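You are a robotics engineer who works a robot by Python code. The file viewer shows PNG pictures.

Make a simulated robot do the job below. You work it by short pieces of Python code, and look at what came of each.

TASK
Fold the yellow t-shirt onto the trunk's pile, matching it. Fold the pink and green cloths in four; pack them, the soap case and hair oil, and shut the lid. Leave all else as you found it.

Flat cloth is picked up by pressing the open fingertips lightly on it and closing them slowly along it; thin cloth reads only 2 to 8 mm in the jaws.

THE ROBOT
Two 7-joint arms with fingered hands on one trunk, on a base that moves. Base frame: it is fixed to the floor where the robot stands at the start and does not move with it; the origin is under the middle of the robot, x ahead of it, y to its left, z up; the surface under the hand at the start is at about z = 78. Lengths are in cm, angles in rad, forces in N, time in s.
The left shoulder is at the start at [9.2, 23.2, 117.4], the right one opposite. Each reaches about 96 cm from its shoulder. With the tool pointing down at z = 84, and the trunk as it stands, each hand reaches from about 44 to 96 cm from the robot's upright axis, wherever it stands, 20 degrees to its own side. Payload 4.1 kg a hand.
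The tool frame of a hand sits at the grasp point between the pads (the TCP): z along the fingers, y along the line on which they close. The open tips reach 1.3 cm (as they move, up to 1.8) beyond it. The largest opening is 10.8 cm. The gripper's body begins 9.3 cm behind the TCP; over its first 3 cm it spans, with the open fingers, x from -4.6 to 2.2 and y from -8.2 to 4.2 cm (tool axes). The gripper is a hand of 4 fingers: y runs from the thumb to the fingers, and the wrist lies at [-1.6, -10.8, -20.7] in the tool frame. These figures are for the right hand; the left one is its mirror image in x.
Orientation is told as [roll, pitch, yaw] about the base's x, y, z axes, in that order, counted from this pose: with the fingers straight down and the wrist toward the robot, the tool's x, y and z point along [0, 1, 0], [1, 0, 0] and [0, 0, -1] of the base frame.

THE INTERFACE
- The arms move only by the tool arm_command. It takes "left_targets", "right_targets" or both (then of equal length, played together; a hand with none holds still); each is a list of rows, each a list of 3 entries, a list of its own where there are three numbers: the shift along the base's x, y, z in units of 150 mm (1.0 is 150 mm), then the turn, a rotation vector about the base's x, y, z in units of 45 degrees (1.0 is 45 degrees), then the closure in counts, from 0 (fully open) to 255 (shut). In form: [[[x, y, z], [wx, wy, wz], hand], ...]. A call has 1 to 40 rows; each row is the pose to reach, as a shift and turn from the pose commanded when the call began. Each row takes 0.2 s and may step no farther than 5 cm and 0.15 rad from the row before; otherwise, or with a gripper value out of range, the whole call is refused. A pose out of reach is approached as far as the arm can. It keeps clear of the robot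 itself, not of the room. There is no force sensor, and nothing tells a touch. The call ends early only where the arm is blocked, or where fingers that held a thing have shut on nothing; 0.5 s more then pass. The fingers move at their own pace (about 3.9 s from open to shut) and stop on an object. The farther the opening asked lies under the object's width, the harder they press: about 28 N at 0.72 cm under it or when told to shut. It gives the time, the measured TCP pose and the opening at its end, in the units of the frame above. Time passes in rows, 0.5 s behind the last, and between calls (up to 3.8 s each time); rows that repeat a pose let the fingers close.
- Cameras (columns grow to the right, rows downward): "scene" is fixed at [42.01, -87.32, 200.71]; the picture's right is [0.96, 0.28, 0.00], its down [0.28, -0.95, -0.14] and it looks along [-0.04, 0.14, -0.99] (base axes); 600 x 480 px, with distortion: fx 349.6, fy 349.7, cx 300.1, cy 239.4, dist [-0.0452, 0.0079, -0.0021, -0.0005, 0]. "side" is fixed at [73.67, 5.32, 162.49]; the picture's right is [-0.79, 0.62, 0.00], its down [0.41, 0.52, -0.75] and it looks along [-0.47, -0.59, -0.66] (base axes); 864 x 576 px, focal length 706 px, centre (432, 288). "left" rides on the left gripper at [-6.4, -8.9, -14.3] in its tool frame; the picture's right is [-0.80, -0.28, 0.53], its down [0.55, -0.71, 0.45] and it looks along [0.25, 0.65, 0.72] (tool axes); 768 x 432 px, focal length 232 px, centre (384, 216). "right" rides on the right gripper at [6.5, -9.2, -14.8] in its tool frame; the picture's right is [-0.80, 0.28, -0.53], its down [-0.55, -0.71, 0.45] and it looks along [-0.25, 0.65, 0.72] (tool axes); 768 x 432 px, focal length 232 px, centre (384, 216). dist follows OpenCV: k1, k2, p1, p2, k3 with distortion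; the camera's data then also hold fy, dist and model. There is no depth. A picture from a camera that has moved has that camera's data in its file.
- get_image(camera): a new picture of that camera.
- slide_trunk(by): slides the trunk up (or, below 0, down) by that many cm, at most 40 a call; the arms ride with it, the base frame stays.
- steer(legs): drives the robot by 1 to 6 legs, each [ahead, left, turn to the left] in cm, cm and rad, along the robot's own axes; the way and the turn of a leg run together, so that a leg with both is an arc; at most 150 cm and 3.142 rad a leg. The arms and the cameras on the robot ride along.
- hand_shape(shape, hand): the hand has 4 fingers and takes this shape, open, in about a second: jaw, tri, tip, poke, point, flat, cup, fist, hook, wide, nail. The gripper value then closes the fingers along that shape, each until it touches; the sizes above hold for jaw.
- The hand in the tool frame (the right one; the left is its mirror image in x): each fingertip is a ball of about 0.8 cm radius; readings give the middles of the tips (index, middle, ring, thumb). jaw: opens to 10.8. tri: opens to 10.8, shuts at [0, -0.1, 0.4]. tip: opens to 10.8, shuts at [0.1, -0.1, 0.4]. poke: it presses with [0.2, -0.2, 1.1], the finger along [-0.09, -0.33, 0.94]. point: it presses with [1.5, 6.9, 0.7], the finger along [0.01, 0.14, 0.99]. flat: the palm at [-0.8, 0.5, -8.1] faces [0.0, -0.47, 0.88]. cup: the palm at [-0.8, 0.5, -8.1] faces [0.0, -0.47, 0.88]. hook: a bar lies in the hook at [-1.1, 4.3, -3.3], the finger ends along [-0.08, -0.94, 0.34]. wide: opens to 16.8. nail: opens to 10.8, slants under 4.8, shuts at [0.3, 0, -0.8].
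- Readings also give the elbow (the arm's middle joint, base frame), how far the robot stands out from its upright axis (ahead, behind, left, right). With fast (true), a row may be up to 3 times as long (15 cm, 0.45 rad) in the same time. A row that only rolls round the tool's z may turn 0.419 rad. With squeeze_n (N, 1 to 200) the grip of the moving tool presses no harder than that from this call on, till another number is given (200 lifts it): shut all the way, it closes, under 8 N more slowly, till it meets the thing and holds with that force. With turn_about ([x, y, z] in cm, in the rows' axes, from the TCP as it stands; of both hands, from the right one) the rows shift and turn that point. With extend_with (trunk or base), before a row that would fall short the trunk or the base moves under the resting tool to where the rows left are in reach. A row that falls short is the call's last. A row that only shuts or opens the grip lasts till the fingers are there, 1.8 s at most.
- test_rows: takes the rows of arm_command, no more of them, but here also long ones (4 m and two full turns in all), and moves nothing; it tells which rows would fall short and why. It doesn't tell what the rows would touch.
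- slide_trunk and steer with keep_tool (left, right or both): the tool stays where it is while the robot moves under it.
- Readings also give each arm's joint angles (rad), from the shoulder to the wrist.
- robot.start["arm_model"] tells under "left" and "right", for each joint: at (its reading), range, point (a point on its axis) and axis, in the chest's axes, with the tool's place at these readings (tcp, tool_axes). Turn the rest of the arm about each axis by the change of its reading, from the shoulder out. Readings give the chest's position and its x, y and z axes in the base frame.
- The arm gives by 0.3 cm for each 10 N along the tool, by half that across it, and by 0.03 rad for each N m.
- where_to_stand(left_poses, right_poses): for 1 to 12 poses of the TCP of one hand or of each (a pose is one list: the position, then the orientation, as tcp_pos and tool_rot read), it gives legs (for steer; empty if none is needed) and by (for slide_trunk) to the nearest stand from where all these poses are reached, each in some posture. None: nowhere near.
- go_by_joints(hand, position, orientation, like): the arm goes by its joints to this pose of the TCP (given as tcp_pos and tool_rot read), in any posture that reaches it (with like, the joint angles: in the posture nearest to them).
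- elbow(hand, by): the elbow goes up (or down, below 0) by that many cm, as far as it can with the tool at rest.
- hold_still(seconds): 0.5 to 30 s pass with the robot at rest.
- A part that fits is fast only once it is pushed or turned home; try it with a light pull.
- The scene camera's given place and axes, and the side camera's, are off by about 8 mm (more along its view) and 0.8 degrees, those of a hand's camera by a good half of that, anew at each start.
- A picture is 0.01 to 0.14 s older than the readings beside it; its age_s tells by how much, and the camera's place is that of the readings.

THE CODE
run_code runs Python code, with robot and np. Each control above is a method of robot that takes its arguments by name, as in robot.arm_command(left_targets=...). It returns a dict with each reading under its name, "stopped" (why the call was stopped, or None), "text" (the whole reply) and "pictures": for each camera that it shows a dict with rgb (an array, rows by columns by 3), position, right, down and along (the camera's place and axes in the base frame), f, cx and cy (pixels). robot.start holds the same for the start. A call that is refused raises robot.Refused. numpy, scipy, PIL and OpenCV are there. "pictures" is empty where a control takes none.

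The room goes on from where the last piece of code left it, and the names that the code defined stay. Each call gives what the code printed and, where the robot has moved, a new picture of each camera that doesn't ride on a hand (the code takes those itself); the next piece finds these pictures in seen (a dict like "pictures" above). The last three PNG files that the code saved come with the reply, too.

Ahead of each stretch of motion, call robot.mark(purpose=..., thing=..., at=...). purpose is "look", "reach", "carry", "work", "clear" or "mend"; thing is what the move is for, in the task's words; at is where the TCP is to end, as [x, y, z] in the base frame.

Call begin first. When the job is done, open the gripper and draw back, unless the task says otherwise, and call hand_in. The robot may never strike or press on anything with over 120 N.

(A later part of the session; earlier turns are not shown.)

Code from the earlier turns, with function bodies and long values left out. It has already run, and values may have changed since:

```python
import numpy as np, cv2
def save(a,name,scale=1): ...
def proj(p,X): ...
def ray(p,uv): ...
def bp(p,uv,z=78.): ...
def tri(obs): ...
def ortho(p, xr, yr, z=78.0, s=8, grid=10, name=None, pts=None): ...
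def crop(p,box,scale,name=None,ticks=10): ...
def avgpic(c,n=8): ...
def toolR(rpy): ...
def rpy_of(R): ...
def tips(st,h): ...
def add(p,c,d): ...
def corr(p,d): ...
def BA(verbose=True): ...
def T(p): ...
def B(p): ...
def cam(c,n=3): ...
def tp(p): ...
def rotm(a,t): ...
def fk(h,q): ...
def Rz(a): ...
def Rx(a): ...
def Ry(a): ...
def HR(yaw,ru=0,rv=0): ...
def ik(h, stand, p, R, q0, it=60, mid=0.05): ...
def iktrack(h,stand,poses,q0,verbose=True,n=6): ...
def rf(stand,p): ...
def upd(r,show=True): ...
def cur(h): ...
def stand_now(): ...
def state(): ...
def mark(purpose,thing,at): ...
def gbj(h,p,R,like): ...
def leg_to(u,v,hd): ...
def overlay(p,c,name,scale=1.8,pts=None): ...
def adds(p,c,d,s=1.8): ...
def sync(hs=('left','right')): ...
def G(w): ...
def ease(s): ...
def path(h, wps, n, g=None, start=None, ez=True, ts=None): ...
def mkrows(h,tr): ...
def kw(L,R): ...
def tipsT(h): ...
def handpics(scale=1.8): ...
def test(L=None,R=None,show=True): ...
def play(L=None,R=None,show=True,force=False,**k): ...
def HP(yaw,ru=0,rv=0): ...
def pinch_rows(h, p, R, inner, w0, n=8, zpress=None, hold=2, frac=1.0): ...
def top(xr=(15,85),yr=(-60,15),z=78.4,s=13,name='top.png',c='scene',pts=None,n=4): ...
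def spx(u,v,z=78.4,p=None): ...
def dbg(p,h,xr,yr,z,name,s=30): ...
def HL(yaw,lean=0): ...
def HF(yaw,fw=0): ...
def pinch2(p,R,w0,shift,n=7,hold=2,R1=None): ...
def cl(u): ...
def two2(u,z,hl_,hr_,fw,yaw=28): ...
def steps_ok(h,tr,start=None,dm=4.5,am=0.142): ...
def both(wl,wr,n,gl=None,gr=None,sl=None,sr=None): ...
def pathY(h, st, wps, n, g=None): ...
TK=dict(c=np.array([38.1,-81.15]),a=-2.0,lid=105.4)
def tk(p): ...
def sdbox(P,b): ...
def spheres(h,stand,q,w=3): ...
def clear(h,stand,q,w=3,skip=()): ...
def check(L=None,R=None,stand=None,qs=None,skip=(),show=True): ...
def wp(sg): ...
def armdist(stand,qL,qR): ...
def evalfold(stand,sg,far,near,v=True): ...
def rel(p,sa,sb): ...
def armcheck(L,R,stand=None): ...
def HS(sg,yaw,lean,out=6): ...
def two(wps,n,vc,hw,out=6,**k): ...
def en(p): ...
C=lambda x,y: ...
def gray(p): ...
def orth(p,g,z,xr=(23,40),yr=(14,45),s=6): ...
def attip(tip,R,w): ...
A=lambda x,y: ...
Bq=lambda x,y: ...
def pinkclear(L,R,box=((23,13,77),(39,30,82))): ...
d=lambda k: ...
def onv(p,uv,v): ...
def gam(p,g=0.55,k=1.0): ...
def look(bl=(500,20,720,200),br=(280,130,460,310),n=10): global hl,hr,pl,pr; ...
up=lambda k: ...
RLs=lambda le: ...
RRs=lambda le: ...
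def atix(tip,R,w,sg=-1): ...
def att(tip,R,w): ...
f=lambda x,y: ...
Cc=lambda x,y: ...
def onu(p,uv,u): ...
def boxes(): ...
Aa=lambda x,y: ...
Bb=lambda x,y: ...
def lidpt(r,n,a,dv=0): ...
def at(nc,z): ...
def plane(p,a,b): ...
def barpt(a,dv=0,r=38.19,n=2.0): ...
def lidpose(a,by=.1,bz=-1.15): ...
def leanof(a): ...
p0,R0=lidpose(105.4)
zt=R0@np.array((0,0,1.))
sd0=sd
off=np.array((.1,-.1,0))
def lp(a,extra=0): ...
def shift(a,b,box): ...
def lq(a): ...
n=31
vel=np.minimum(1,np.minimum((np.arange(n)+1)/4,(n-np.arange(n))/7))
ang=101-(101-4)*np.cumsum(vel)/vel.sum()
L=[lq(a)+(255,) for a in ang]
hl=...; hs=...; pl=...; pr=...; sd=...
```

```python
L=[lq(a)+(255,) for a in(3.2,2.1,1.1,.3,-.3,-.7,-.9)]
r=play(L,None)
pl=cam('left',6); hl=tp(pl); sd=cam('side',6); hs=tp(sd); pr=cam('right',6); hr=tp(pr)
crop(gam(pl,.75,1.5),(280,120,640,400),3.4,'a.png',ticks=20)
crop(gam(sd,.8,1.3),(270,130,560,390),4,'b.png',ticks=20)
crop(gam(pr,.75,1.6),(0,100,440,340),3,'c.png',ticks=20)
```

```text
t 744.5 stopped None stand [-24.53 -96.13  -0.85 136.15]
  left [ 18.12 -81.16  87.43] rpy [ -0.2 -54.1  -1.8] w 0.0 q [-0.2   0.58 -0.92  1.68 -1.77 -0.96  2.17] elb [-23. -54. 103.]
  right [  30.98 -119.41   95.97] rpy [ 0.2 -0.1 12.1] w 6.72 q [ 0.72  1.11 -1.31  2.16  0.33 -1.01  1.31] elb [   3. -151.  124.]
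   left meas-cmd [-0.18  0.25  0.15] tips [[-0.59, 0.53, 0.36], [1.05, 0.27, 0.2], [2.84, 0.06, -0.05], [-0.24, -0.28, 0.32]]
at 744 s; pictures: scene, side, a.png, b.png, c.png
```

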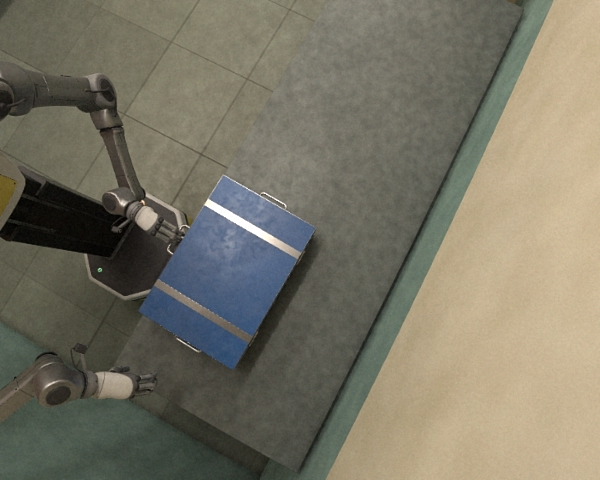

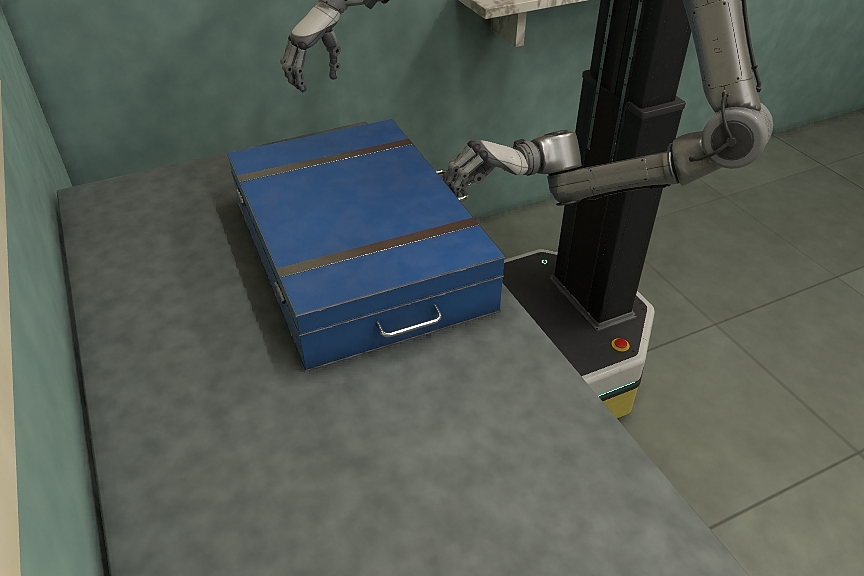

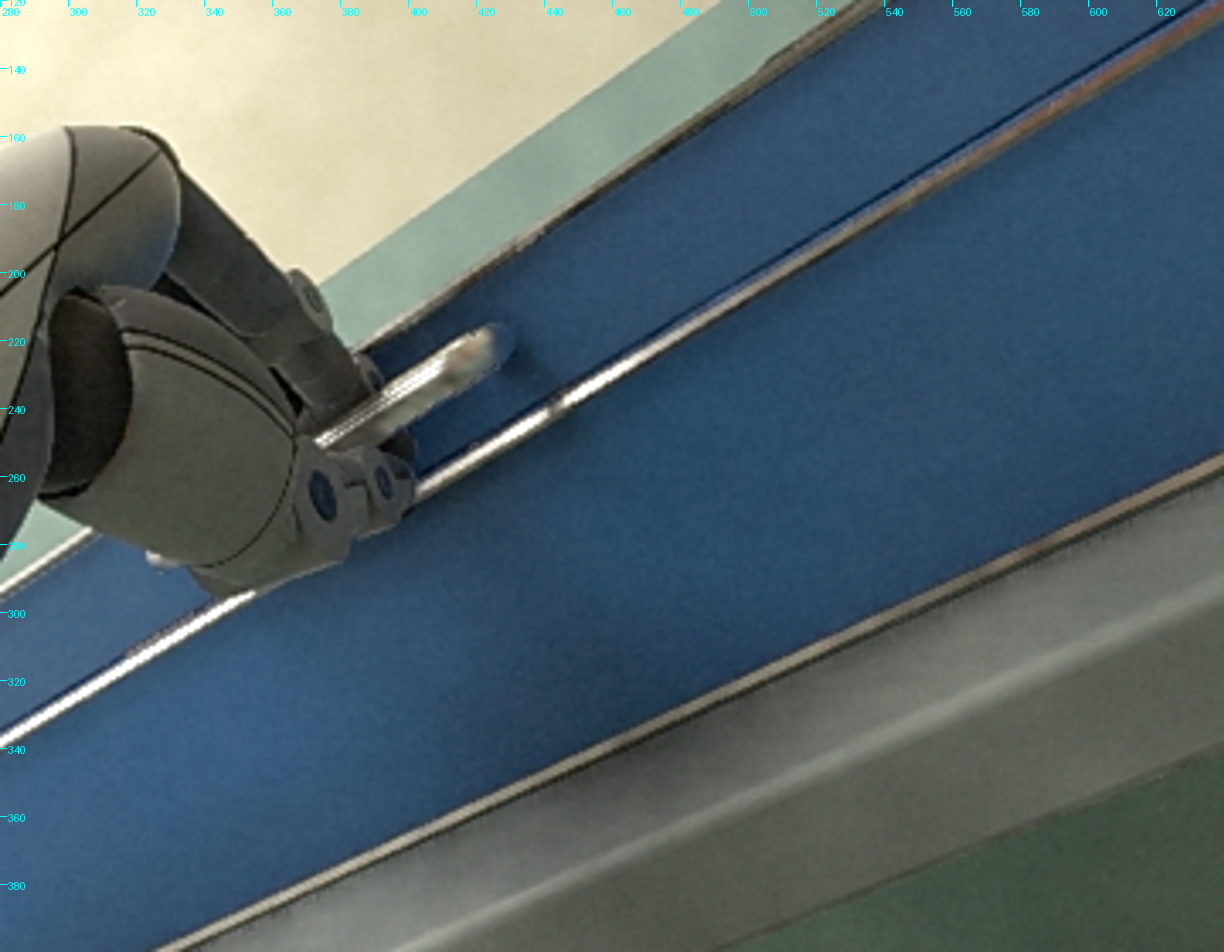

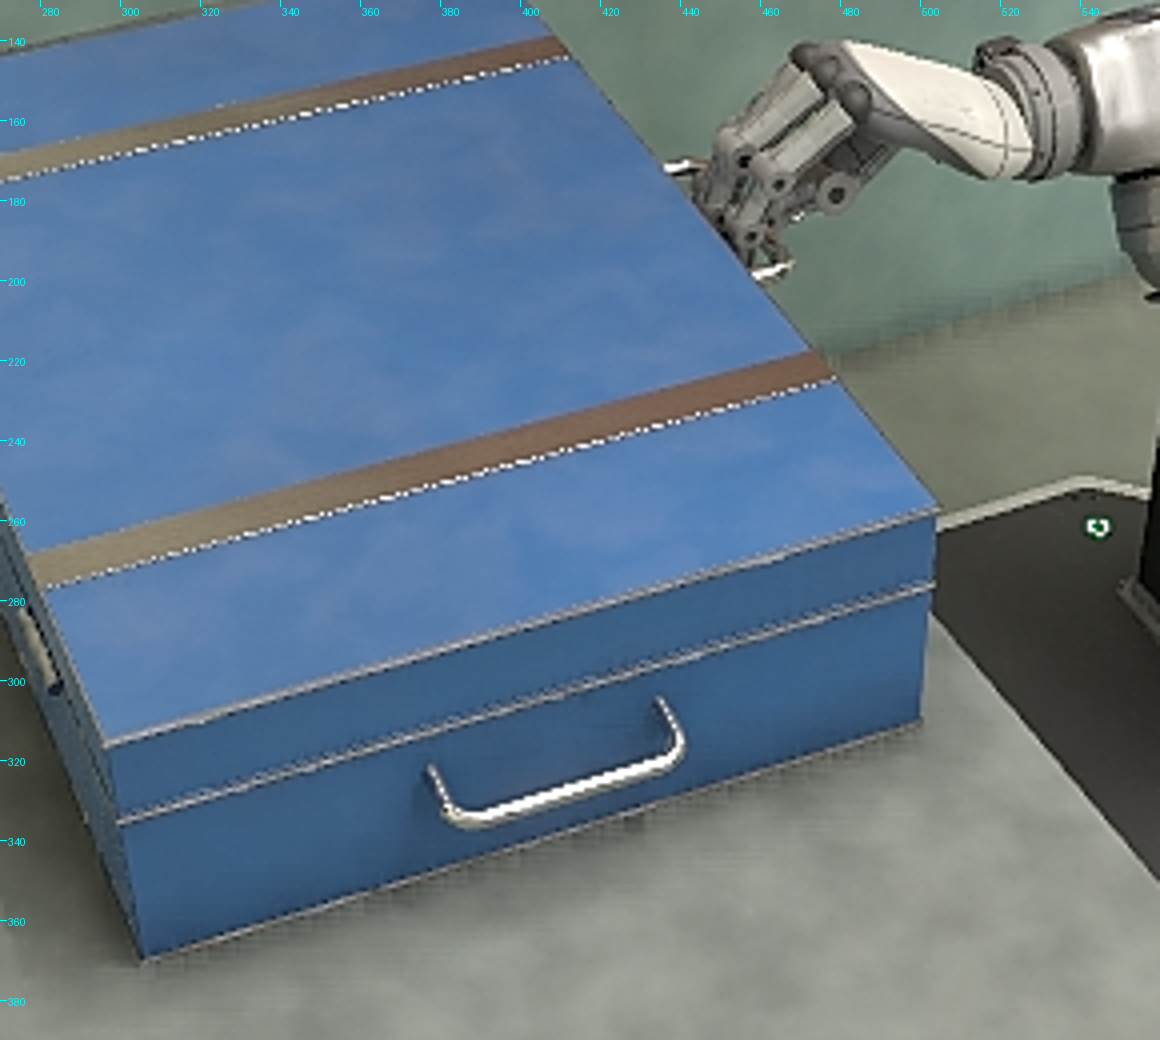

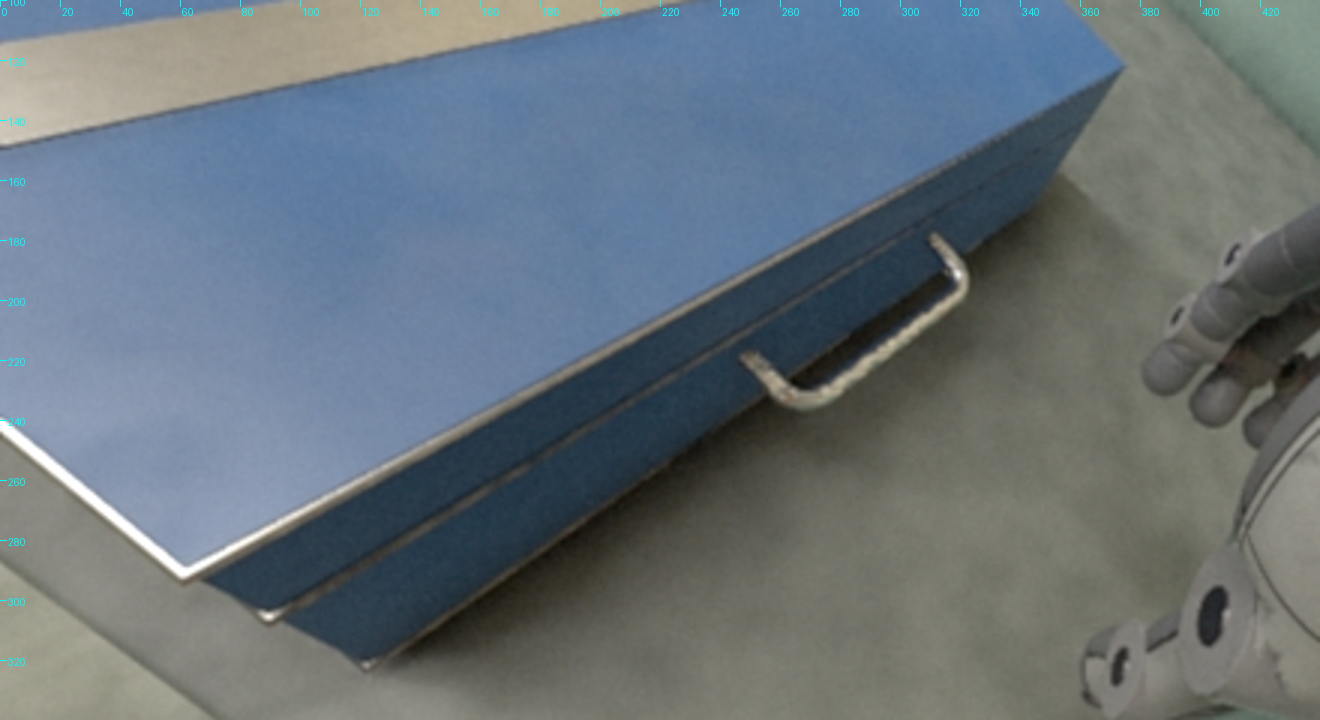

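```python
pe,Re=lq(-.8); ws=[.5,1.0,1.5,2.0,2.5,3.0,3.5,4.0,4.5,5.0,5.5]
L=[]
for i,w in enumerate(ws):
    wl_=max(0,w-.7)
    L.append((pe+np.array((-.586*wl_/2-.05,0,.7*np.clip((wl_-1.5)/3.3,0,1))),Re,G(w)))
mark('clear','lid',(10,-70,99))
r=play(L,None)
print([np.round(x,2) for x in tipsT('left')])
pl=cam('left',5); crop(gam(pl,.75,1.5),(300,170,480,350),6,'a.png',ticks=20);
```

```text
t 748.3 stopped None stand [-24.53 -96.13  -0.85 136.15]
  left [ 16.71 -81.21  88.09] rpy [ -0.1 -54.1  -1.8] w 5.14 q [-0.23  0.59 -0.92  1.72 -1.77 -0.97  2.16] elb [-24. -53. 103.]
  right [  30.97 -119.39   95.99] rpy [ 0.2 -0.1 12.1] w 6.72 q [ 0.72  1.11 -1.31  2.15  0.33 -1.    1.31] elb [   3. -151.  124.]
   left meas-cmd [-0.13  0.21  0.04] tips [[-0.83, 3.49, 0.53], [0.94, 3.55, 0.43], [2.83, 3.49, -0.01], [0.29, -3.52, 0.31]]
[array([ 19.16, -82.12,  90.61]), array([ 19.17, -80.35,  90.71]), array([ 18.84, -78.45,  90.92]), array([ 14.91, -80.86,  85.06])]
at 748 s; pictures: scene, side, a.png
```

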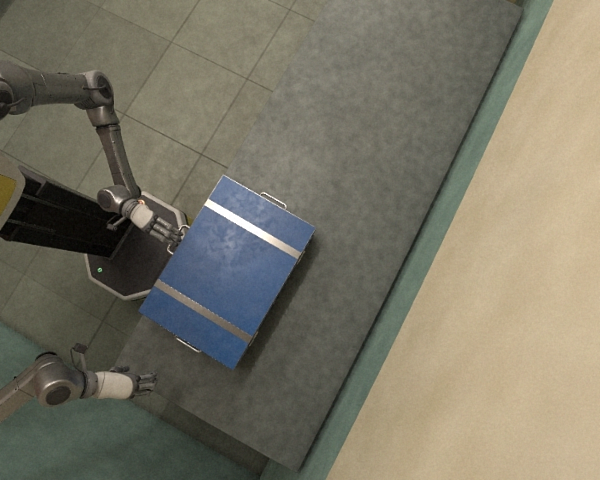

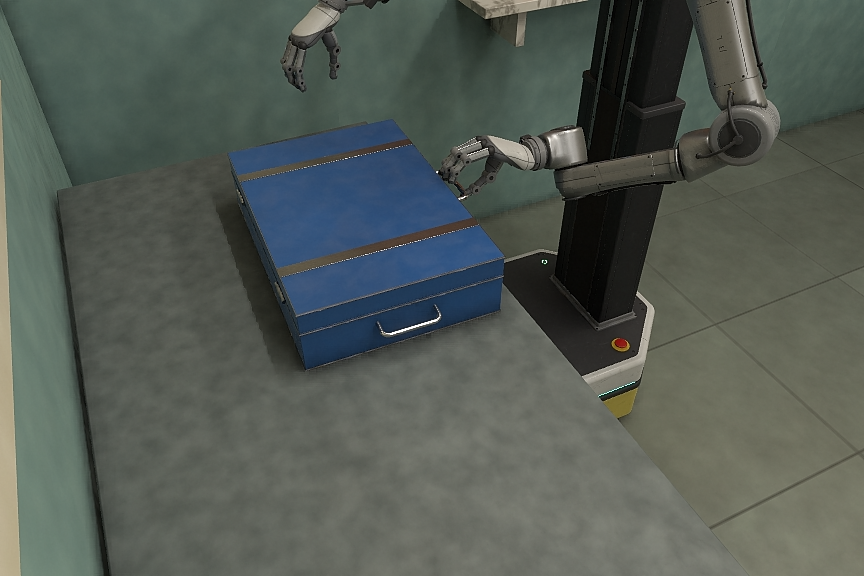

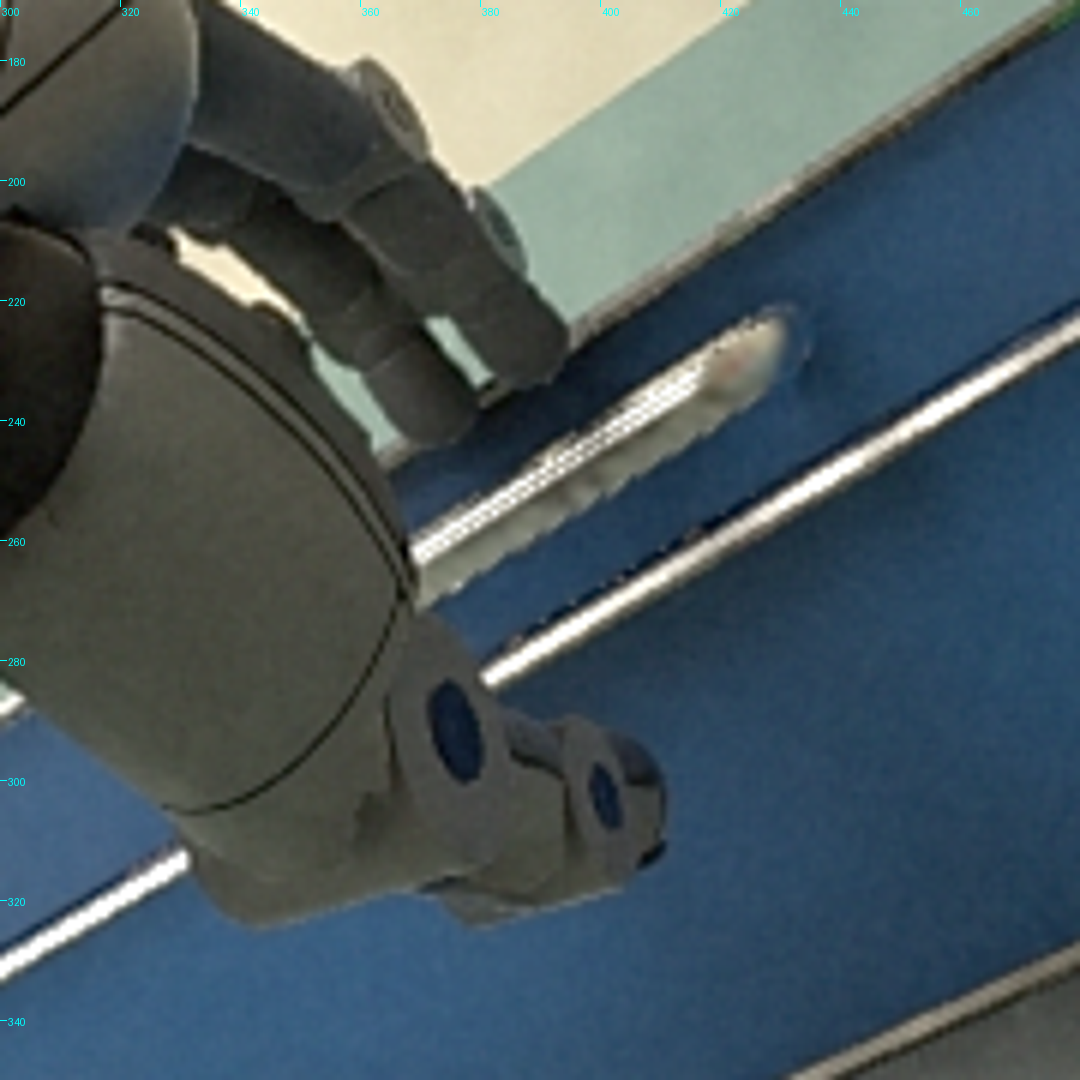

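```python
TK['lid']=0.
wl=[((14.6,-80,89.6),Re),((13,-73,92.5),HL(-4,50)),((11,-56,95),HL(-12,42))]
wr=[((31,-120.5,102),HL(12,0))]
L,R=both(wl,wr,12,gl=0,gr=0)
L=[(p,Rr,G(min(10.8,5.5+.55*max(0,i-1)))) for i,(p,Rr,g) in enumerate(L)]; L[-1]=L[-1][:2]+(0,)
res=check(L,R); armcheck(L,R)
mark('clear','lid',(11,-56,95))
if test(L,R) and res['right'][0][0]>2.5: r=play(L,R)
sd=cam('side',8); hs=tp(sd); sc=cam('scene',8); hc=tp(sc)
crop(gam(sd,.8,1.3),(200,100,560,390),3.4,'a.png',ticks=20)
ortho(hc,(5,70),(-125,-40),z=90.2,s=13,grid=5,name='b.png')
print('trunk shift px',shift(sd0,sd,(360,300,460,360)))
```

```text
check left (4.5, 'finger', 'lid', 0) min|q6| 0.89 end q [-0.42  1.45 -0.79  1.91 -1.74 -0.9   2.8 ] elb [-23. -35. 130.] err 0.0
 check right (6.6, 'elbow', 'shelf', 0) min|q6| 1.00 end q [ 0.8   1.2  -1.27  2.25  0.47 -1.05  1.29] elb [   3. -153.  129.] err 0.0
 arms (34.1, 'finger', 'cam', 0)
TEST: every row is in reach
t 751.9 stopped None stand [-24.53 -96.13  -0.85 136.15]
  left [ 10.86 -55.88  95.03] rpy [  0.  -42.1 -11.8] w 10.44 q [-0.45  1.44 -0.75  1.92 -1.75 -0.89  2.79] elb [-23. -35. 130.]
  right [  30.89 -120.35  102.03] rpy [ 0.2 -0.1 12.1] w 10.52 q [ 0.79  1.21 -1.26  2.27  0.46 -1.05  1.28] elb [   2. -153.  128.]
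   left meas-cmd [-0.14  0.12  0.03] tips [[-0.93, 6.19, 0.25], [0.95, 6.21, 0.45], [2.86, 6.21, 0.07], [0.69, -6.17, 0.21]]
   right meas-cmd [-0.11  0.15  0.03] tips [[0.93, 6.0, 0.4], [-1.04, 6.17, 0.44], [-2.75, 6.19, 0.0], [-0.7, -6.19, 0.25]]
trunk shift px [-0.11  0.17]
at 752 s; pictures: scene, side, a.png, b.png
```

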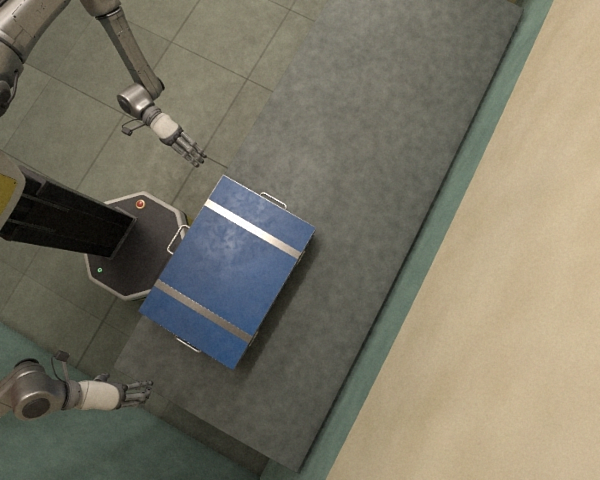

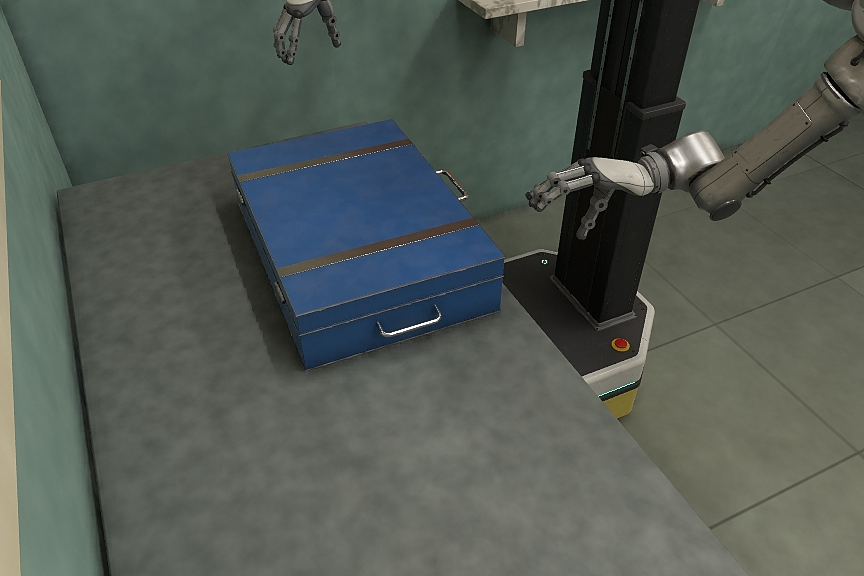

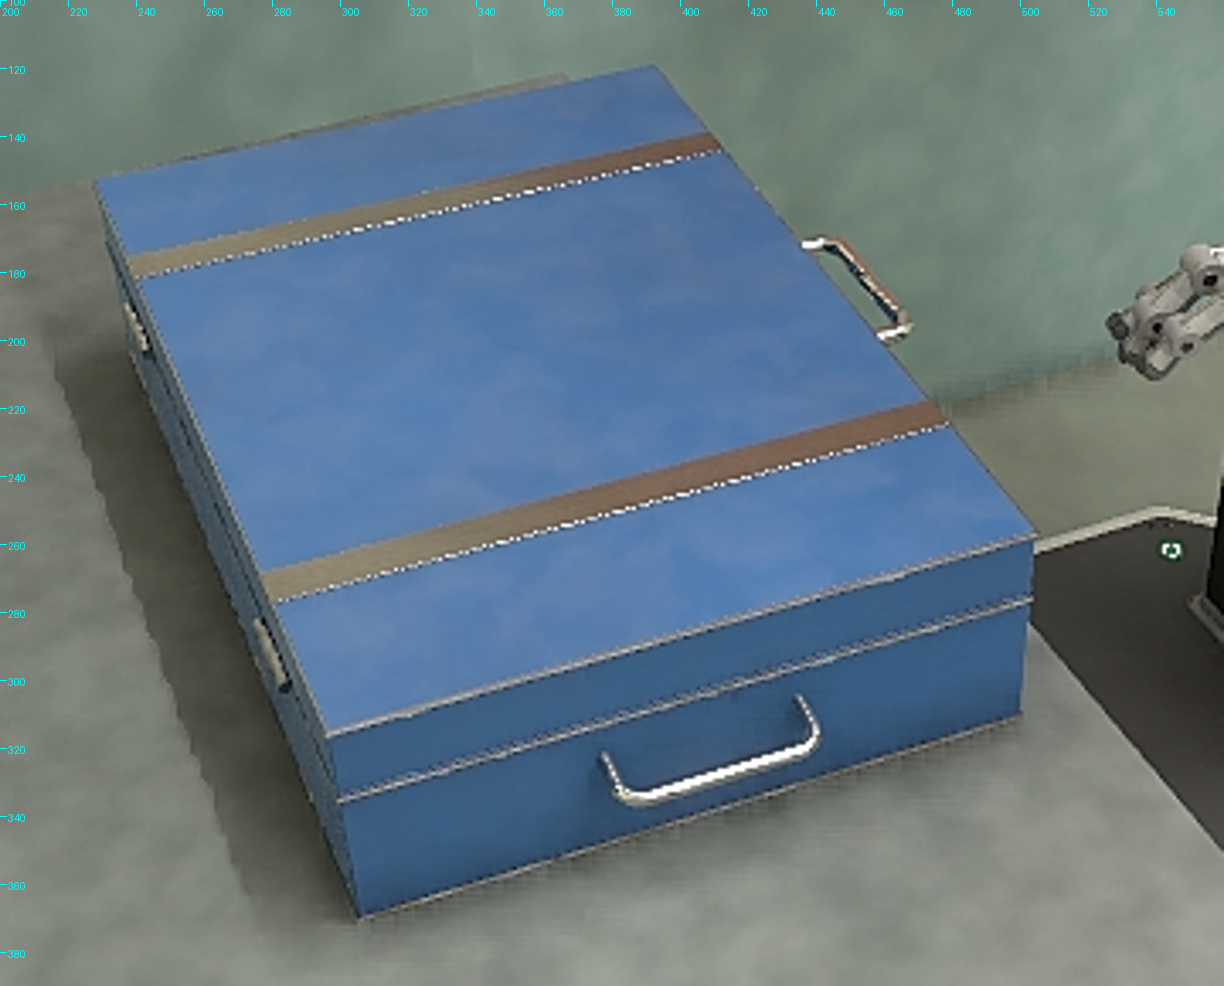

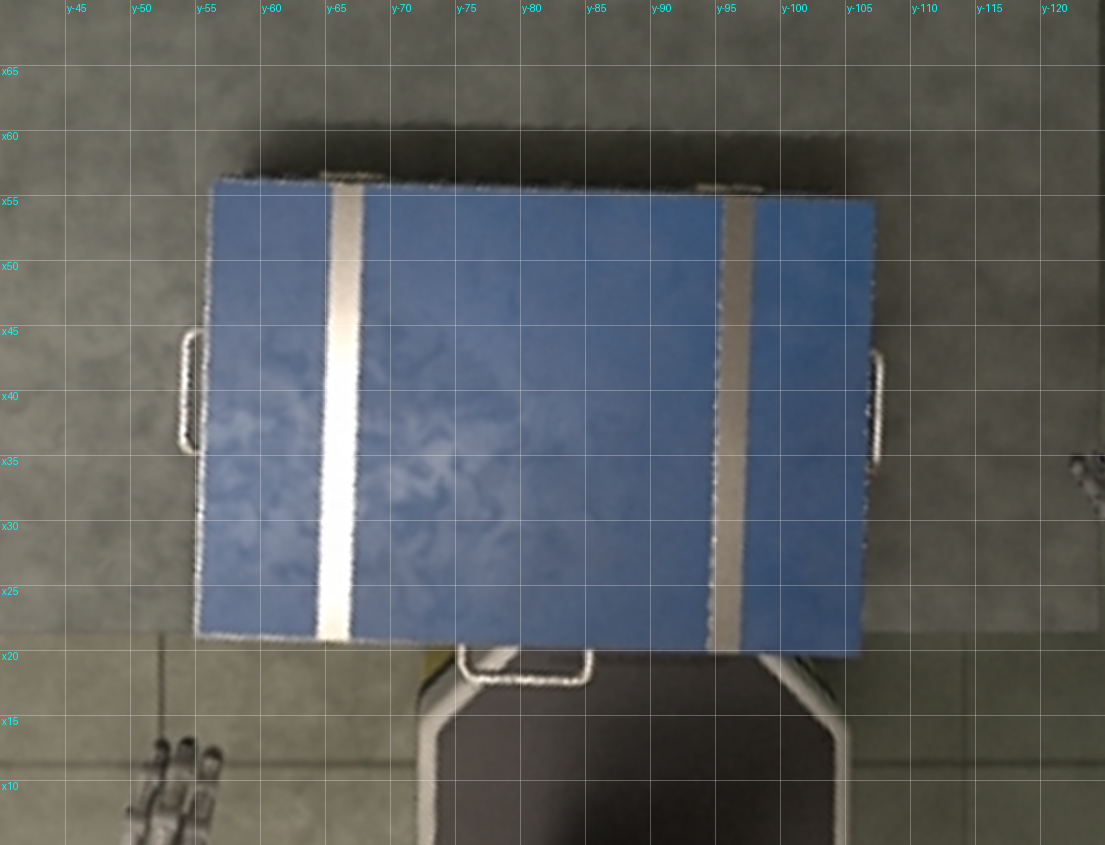

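Request:
hand_in()

```text
Handed in.
```

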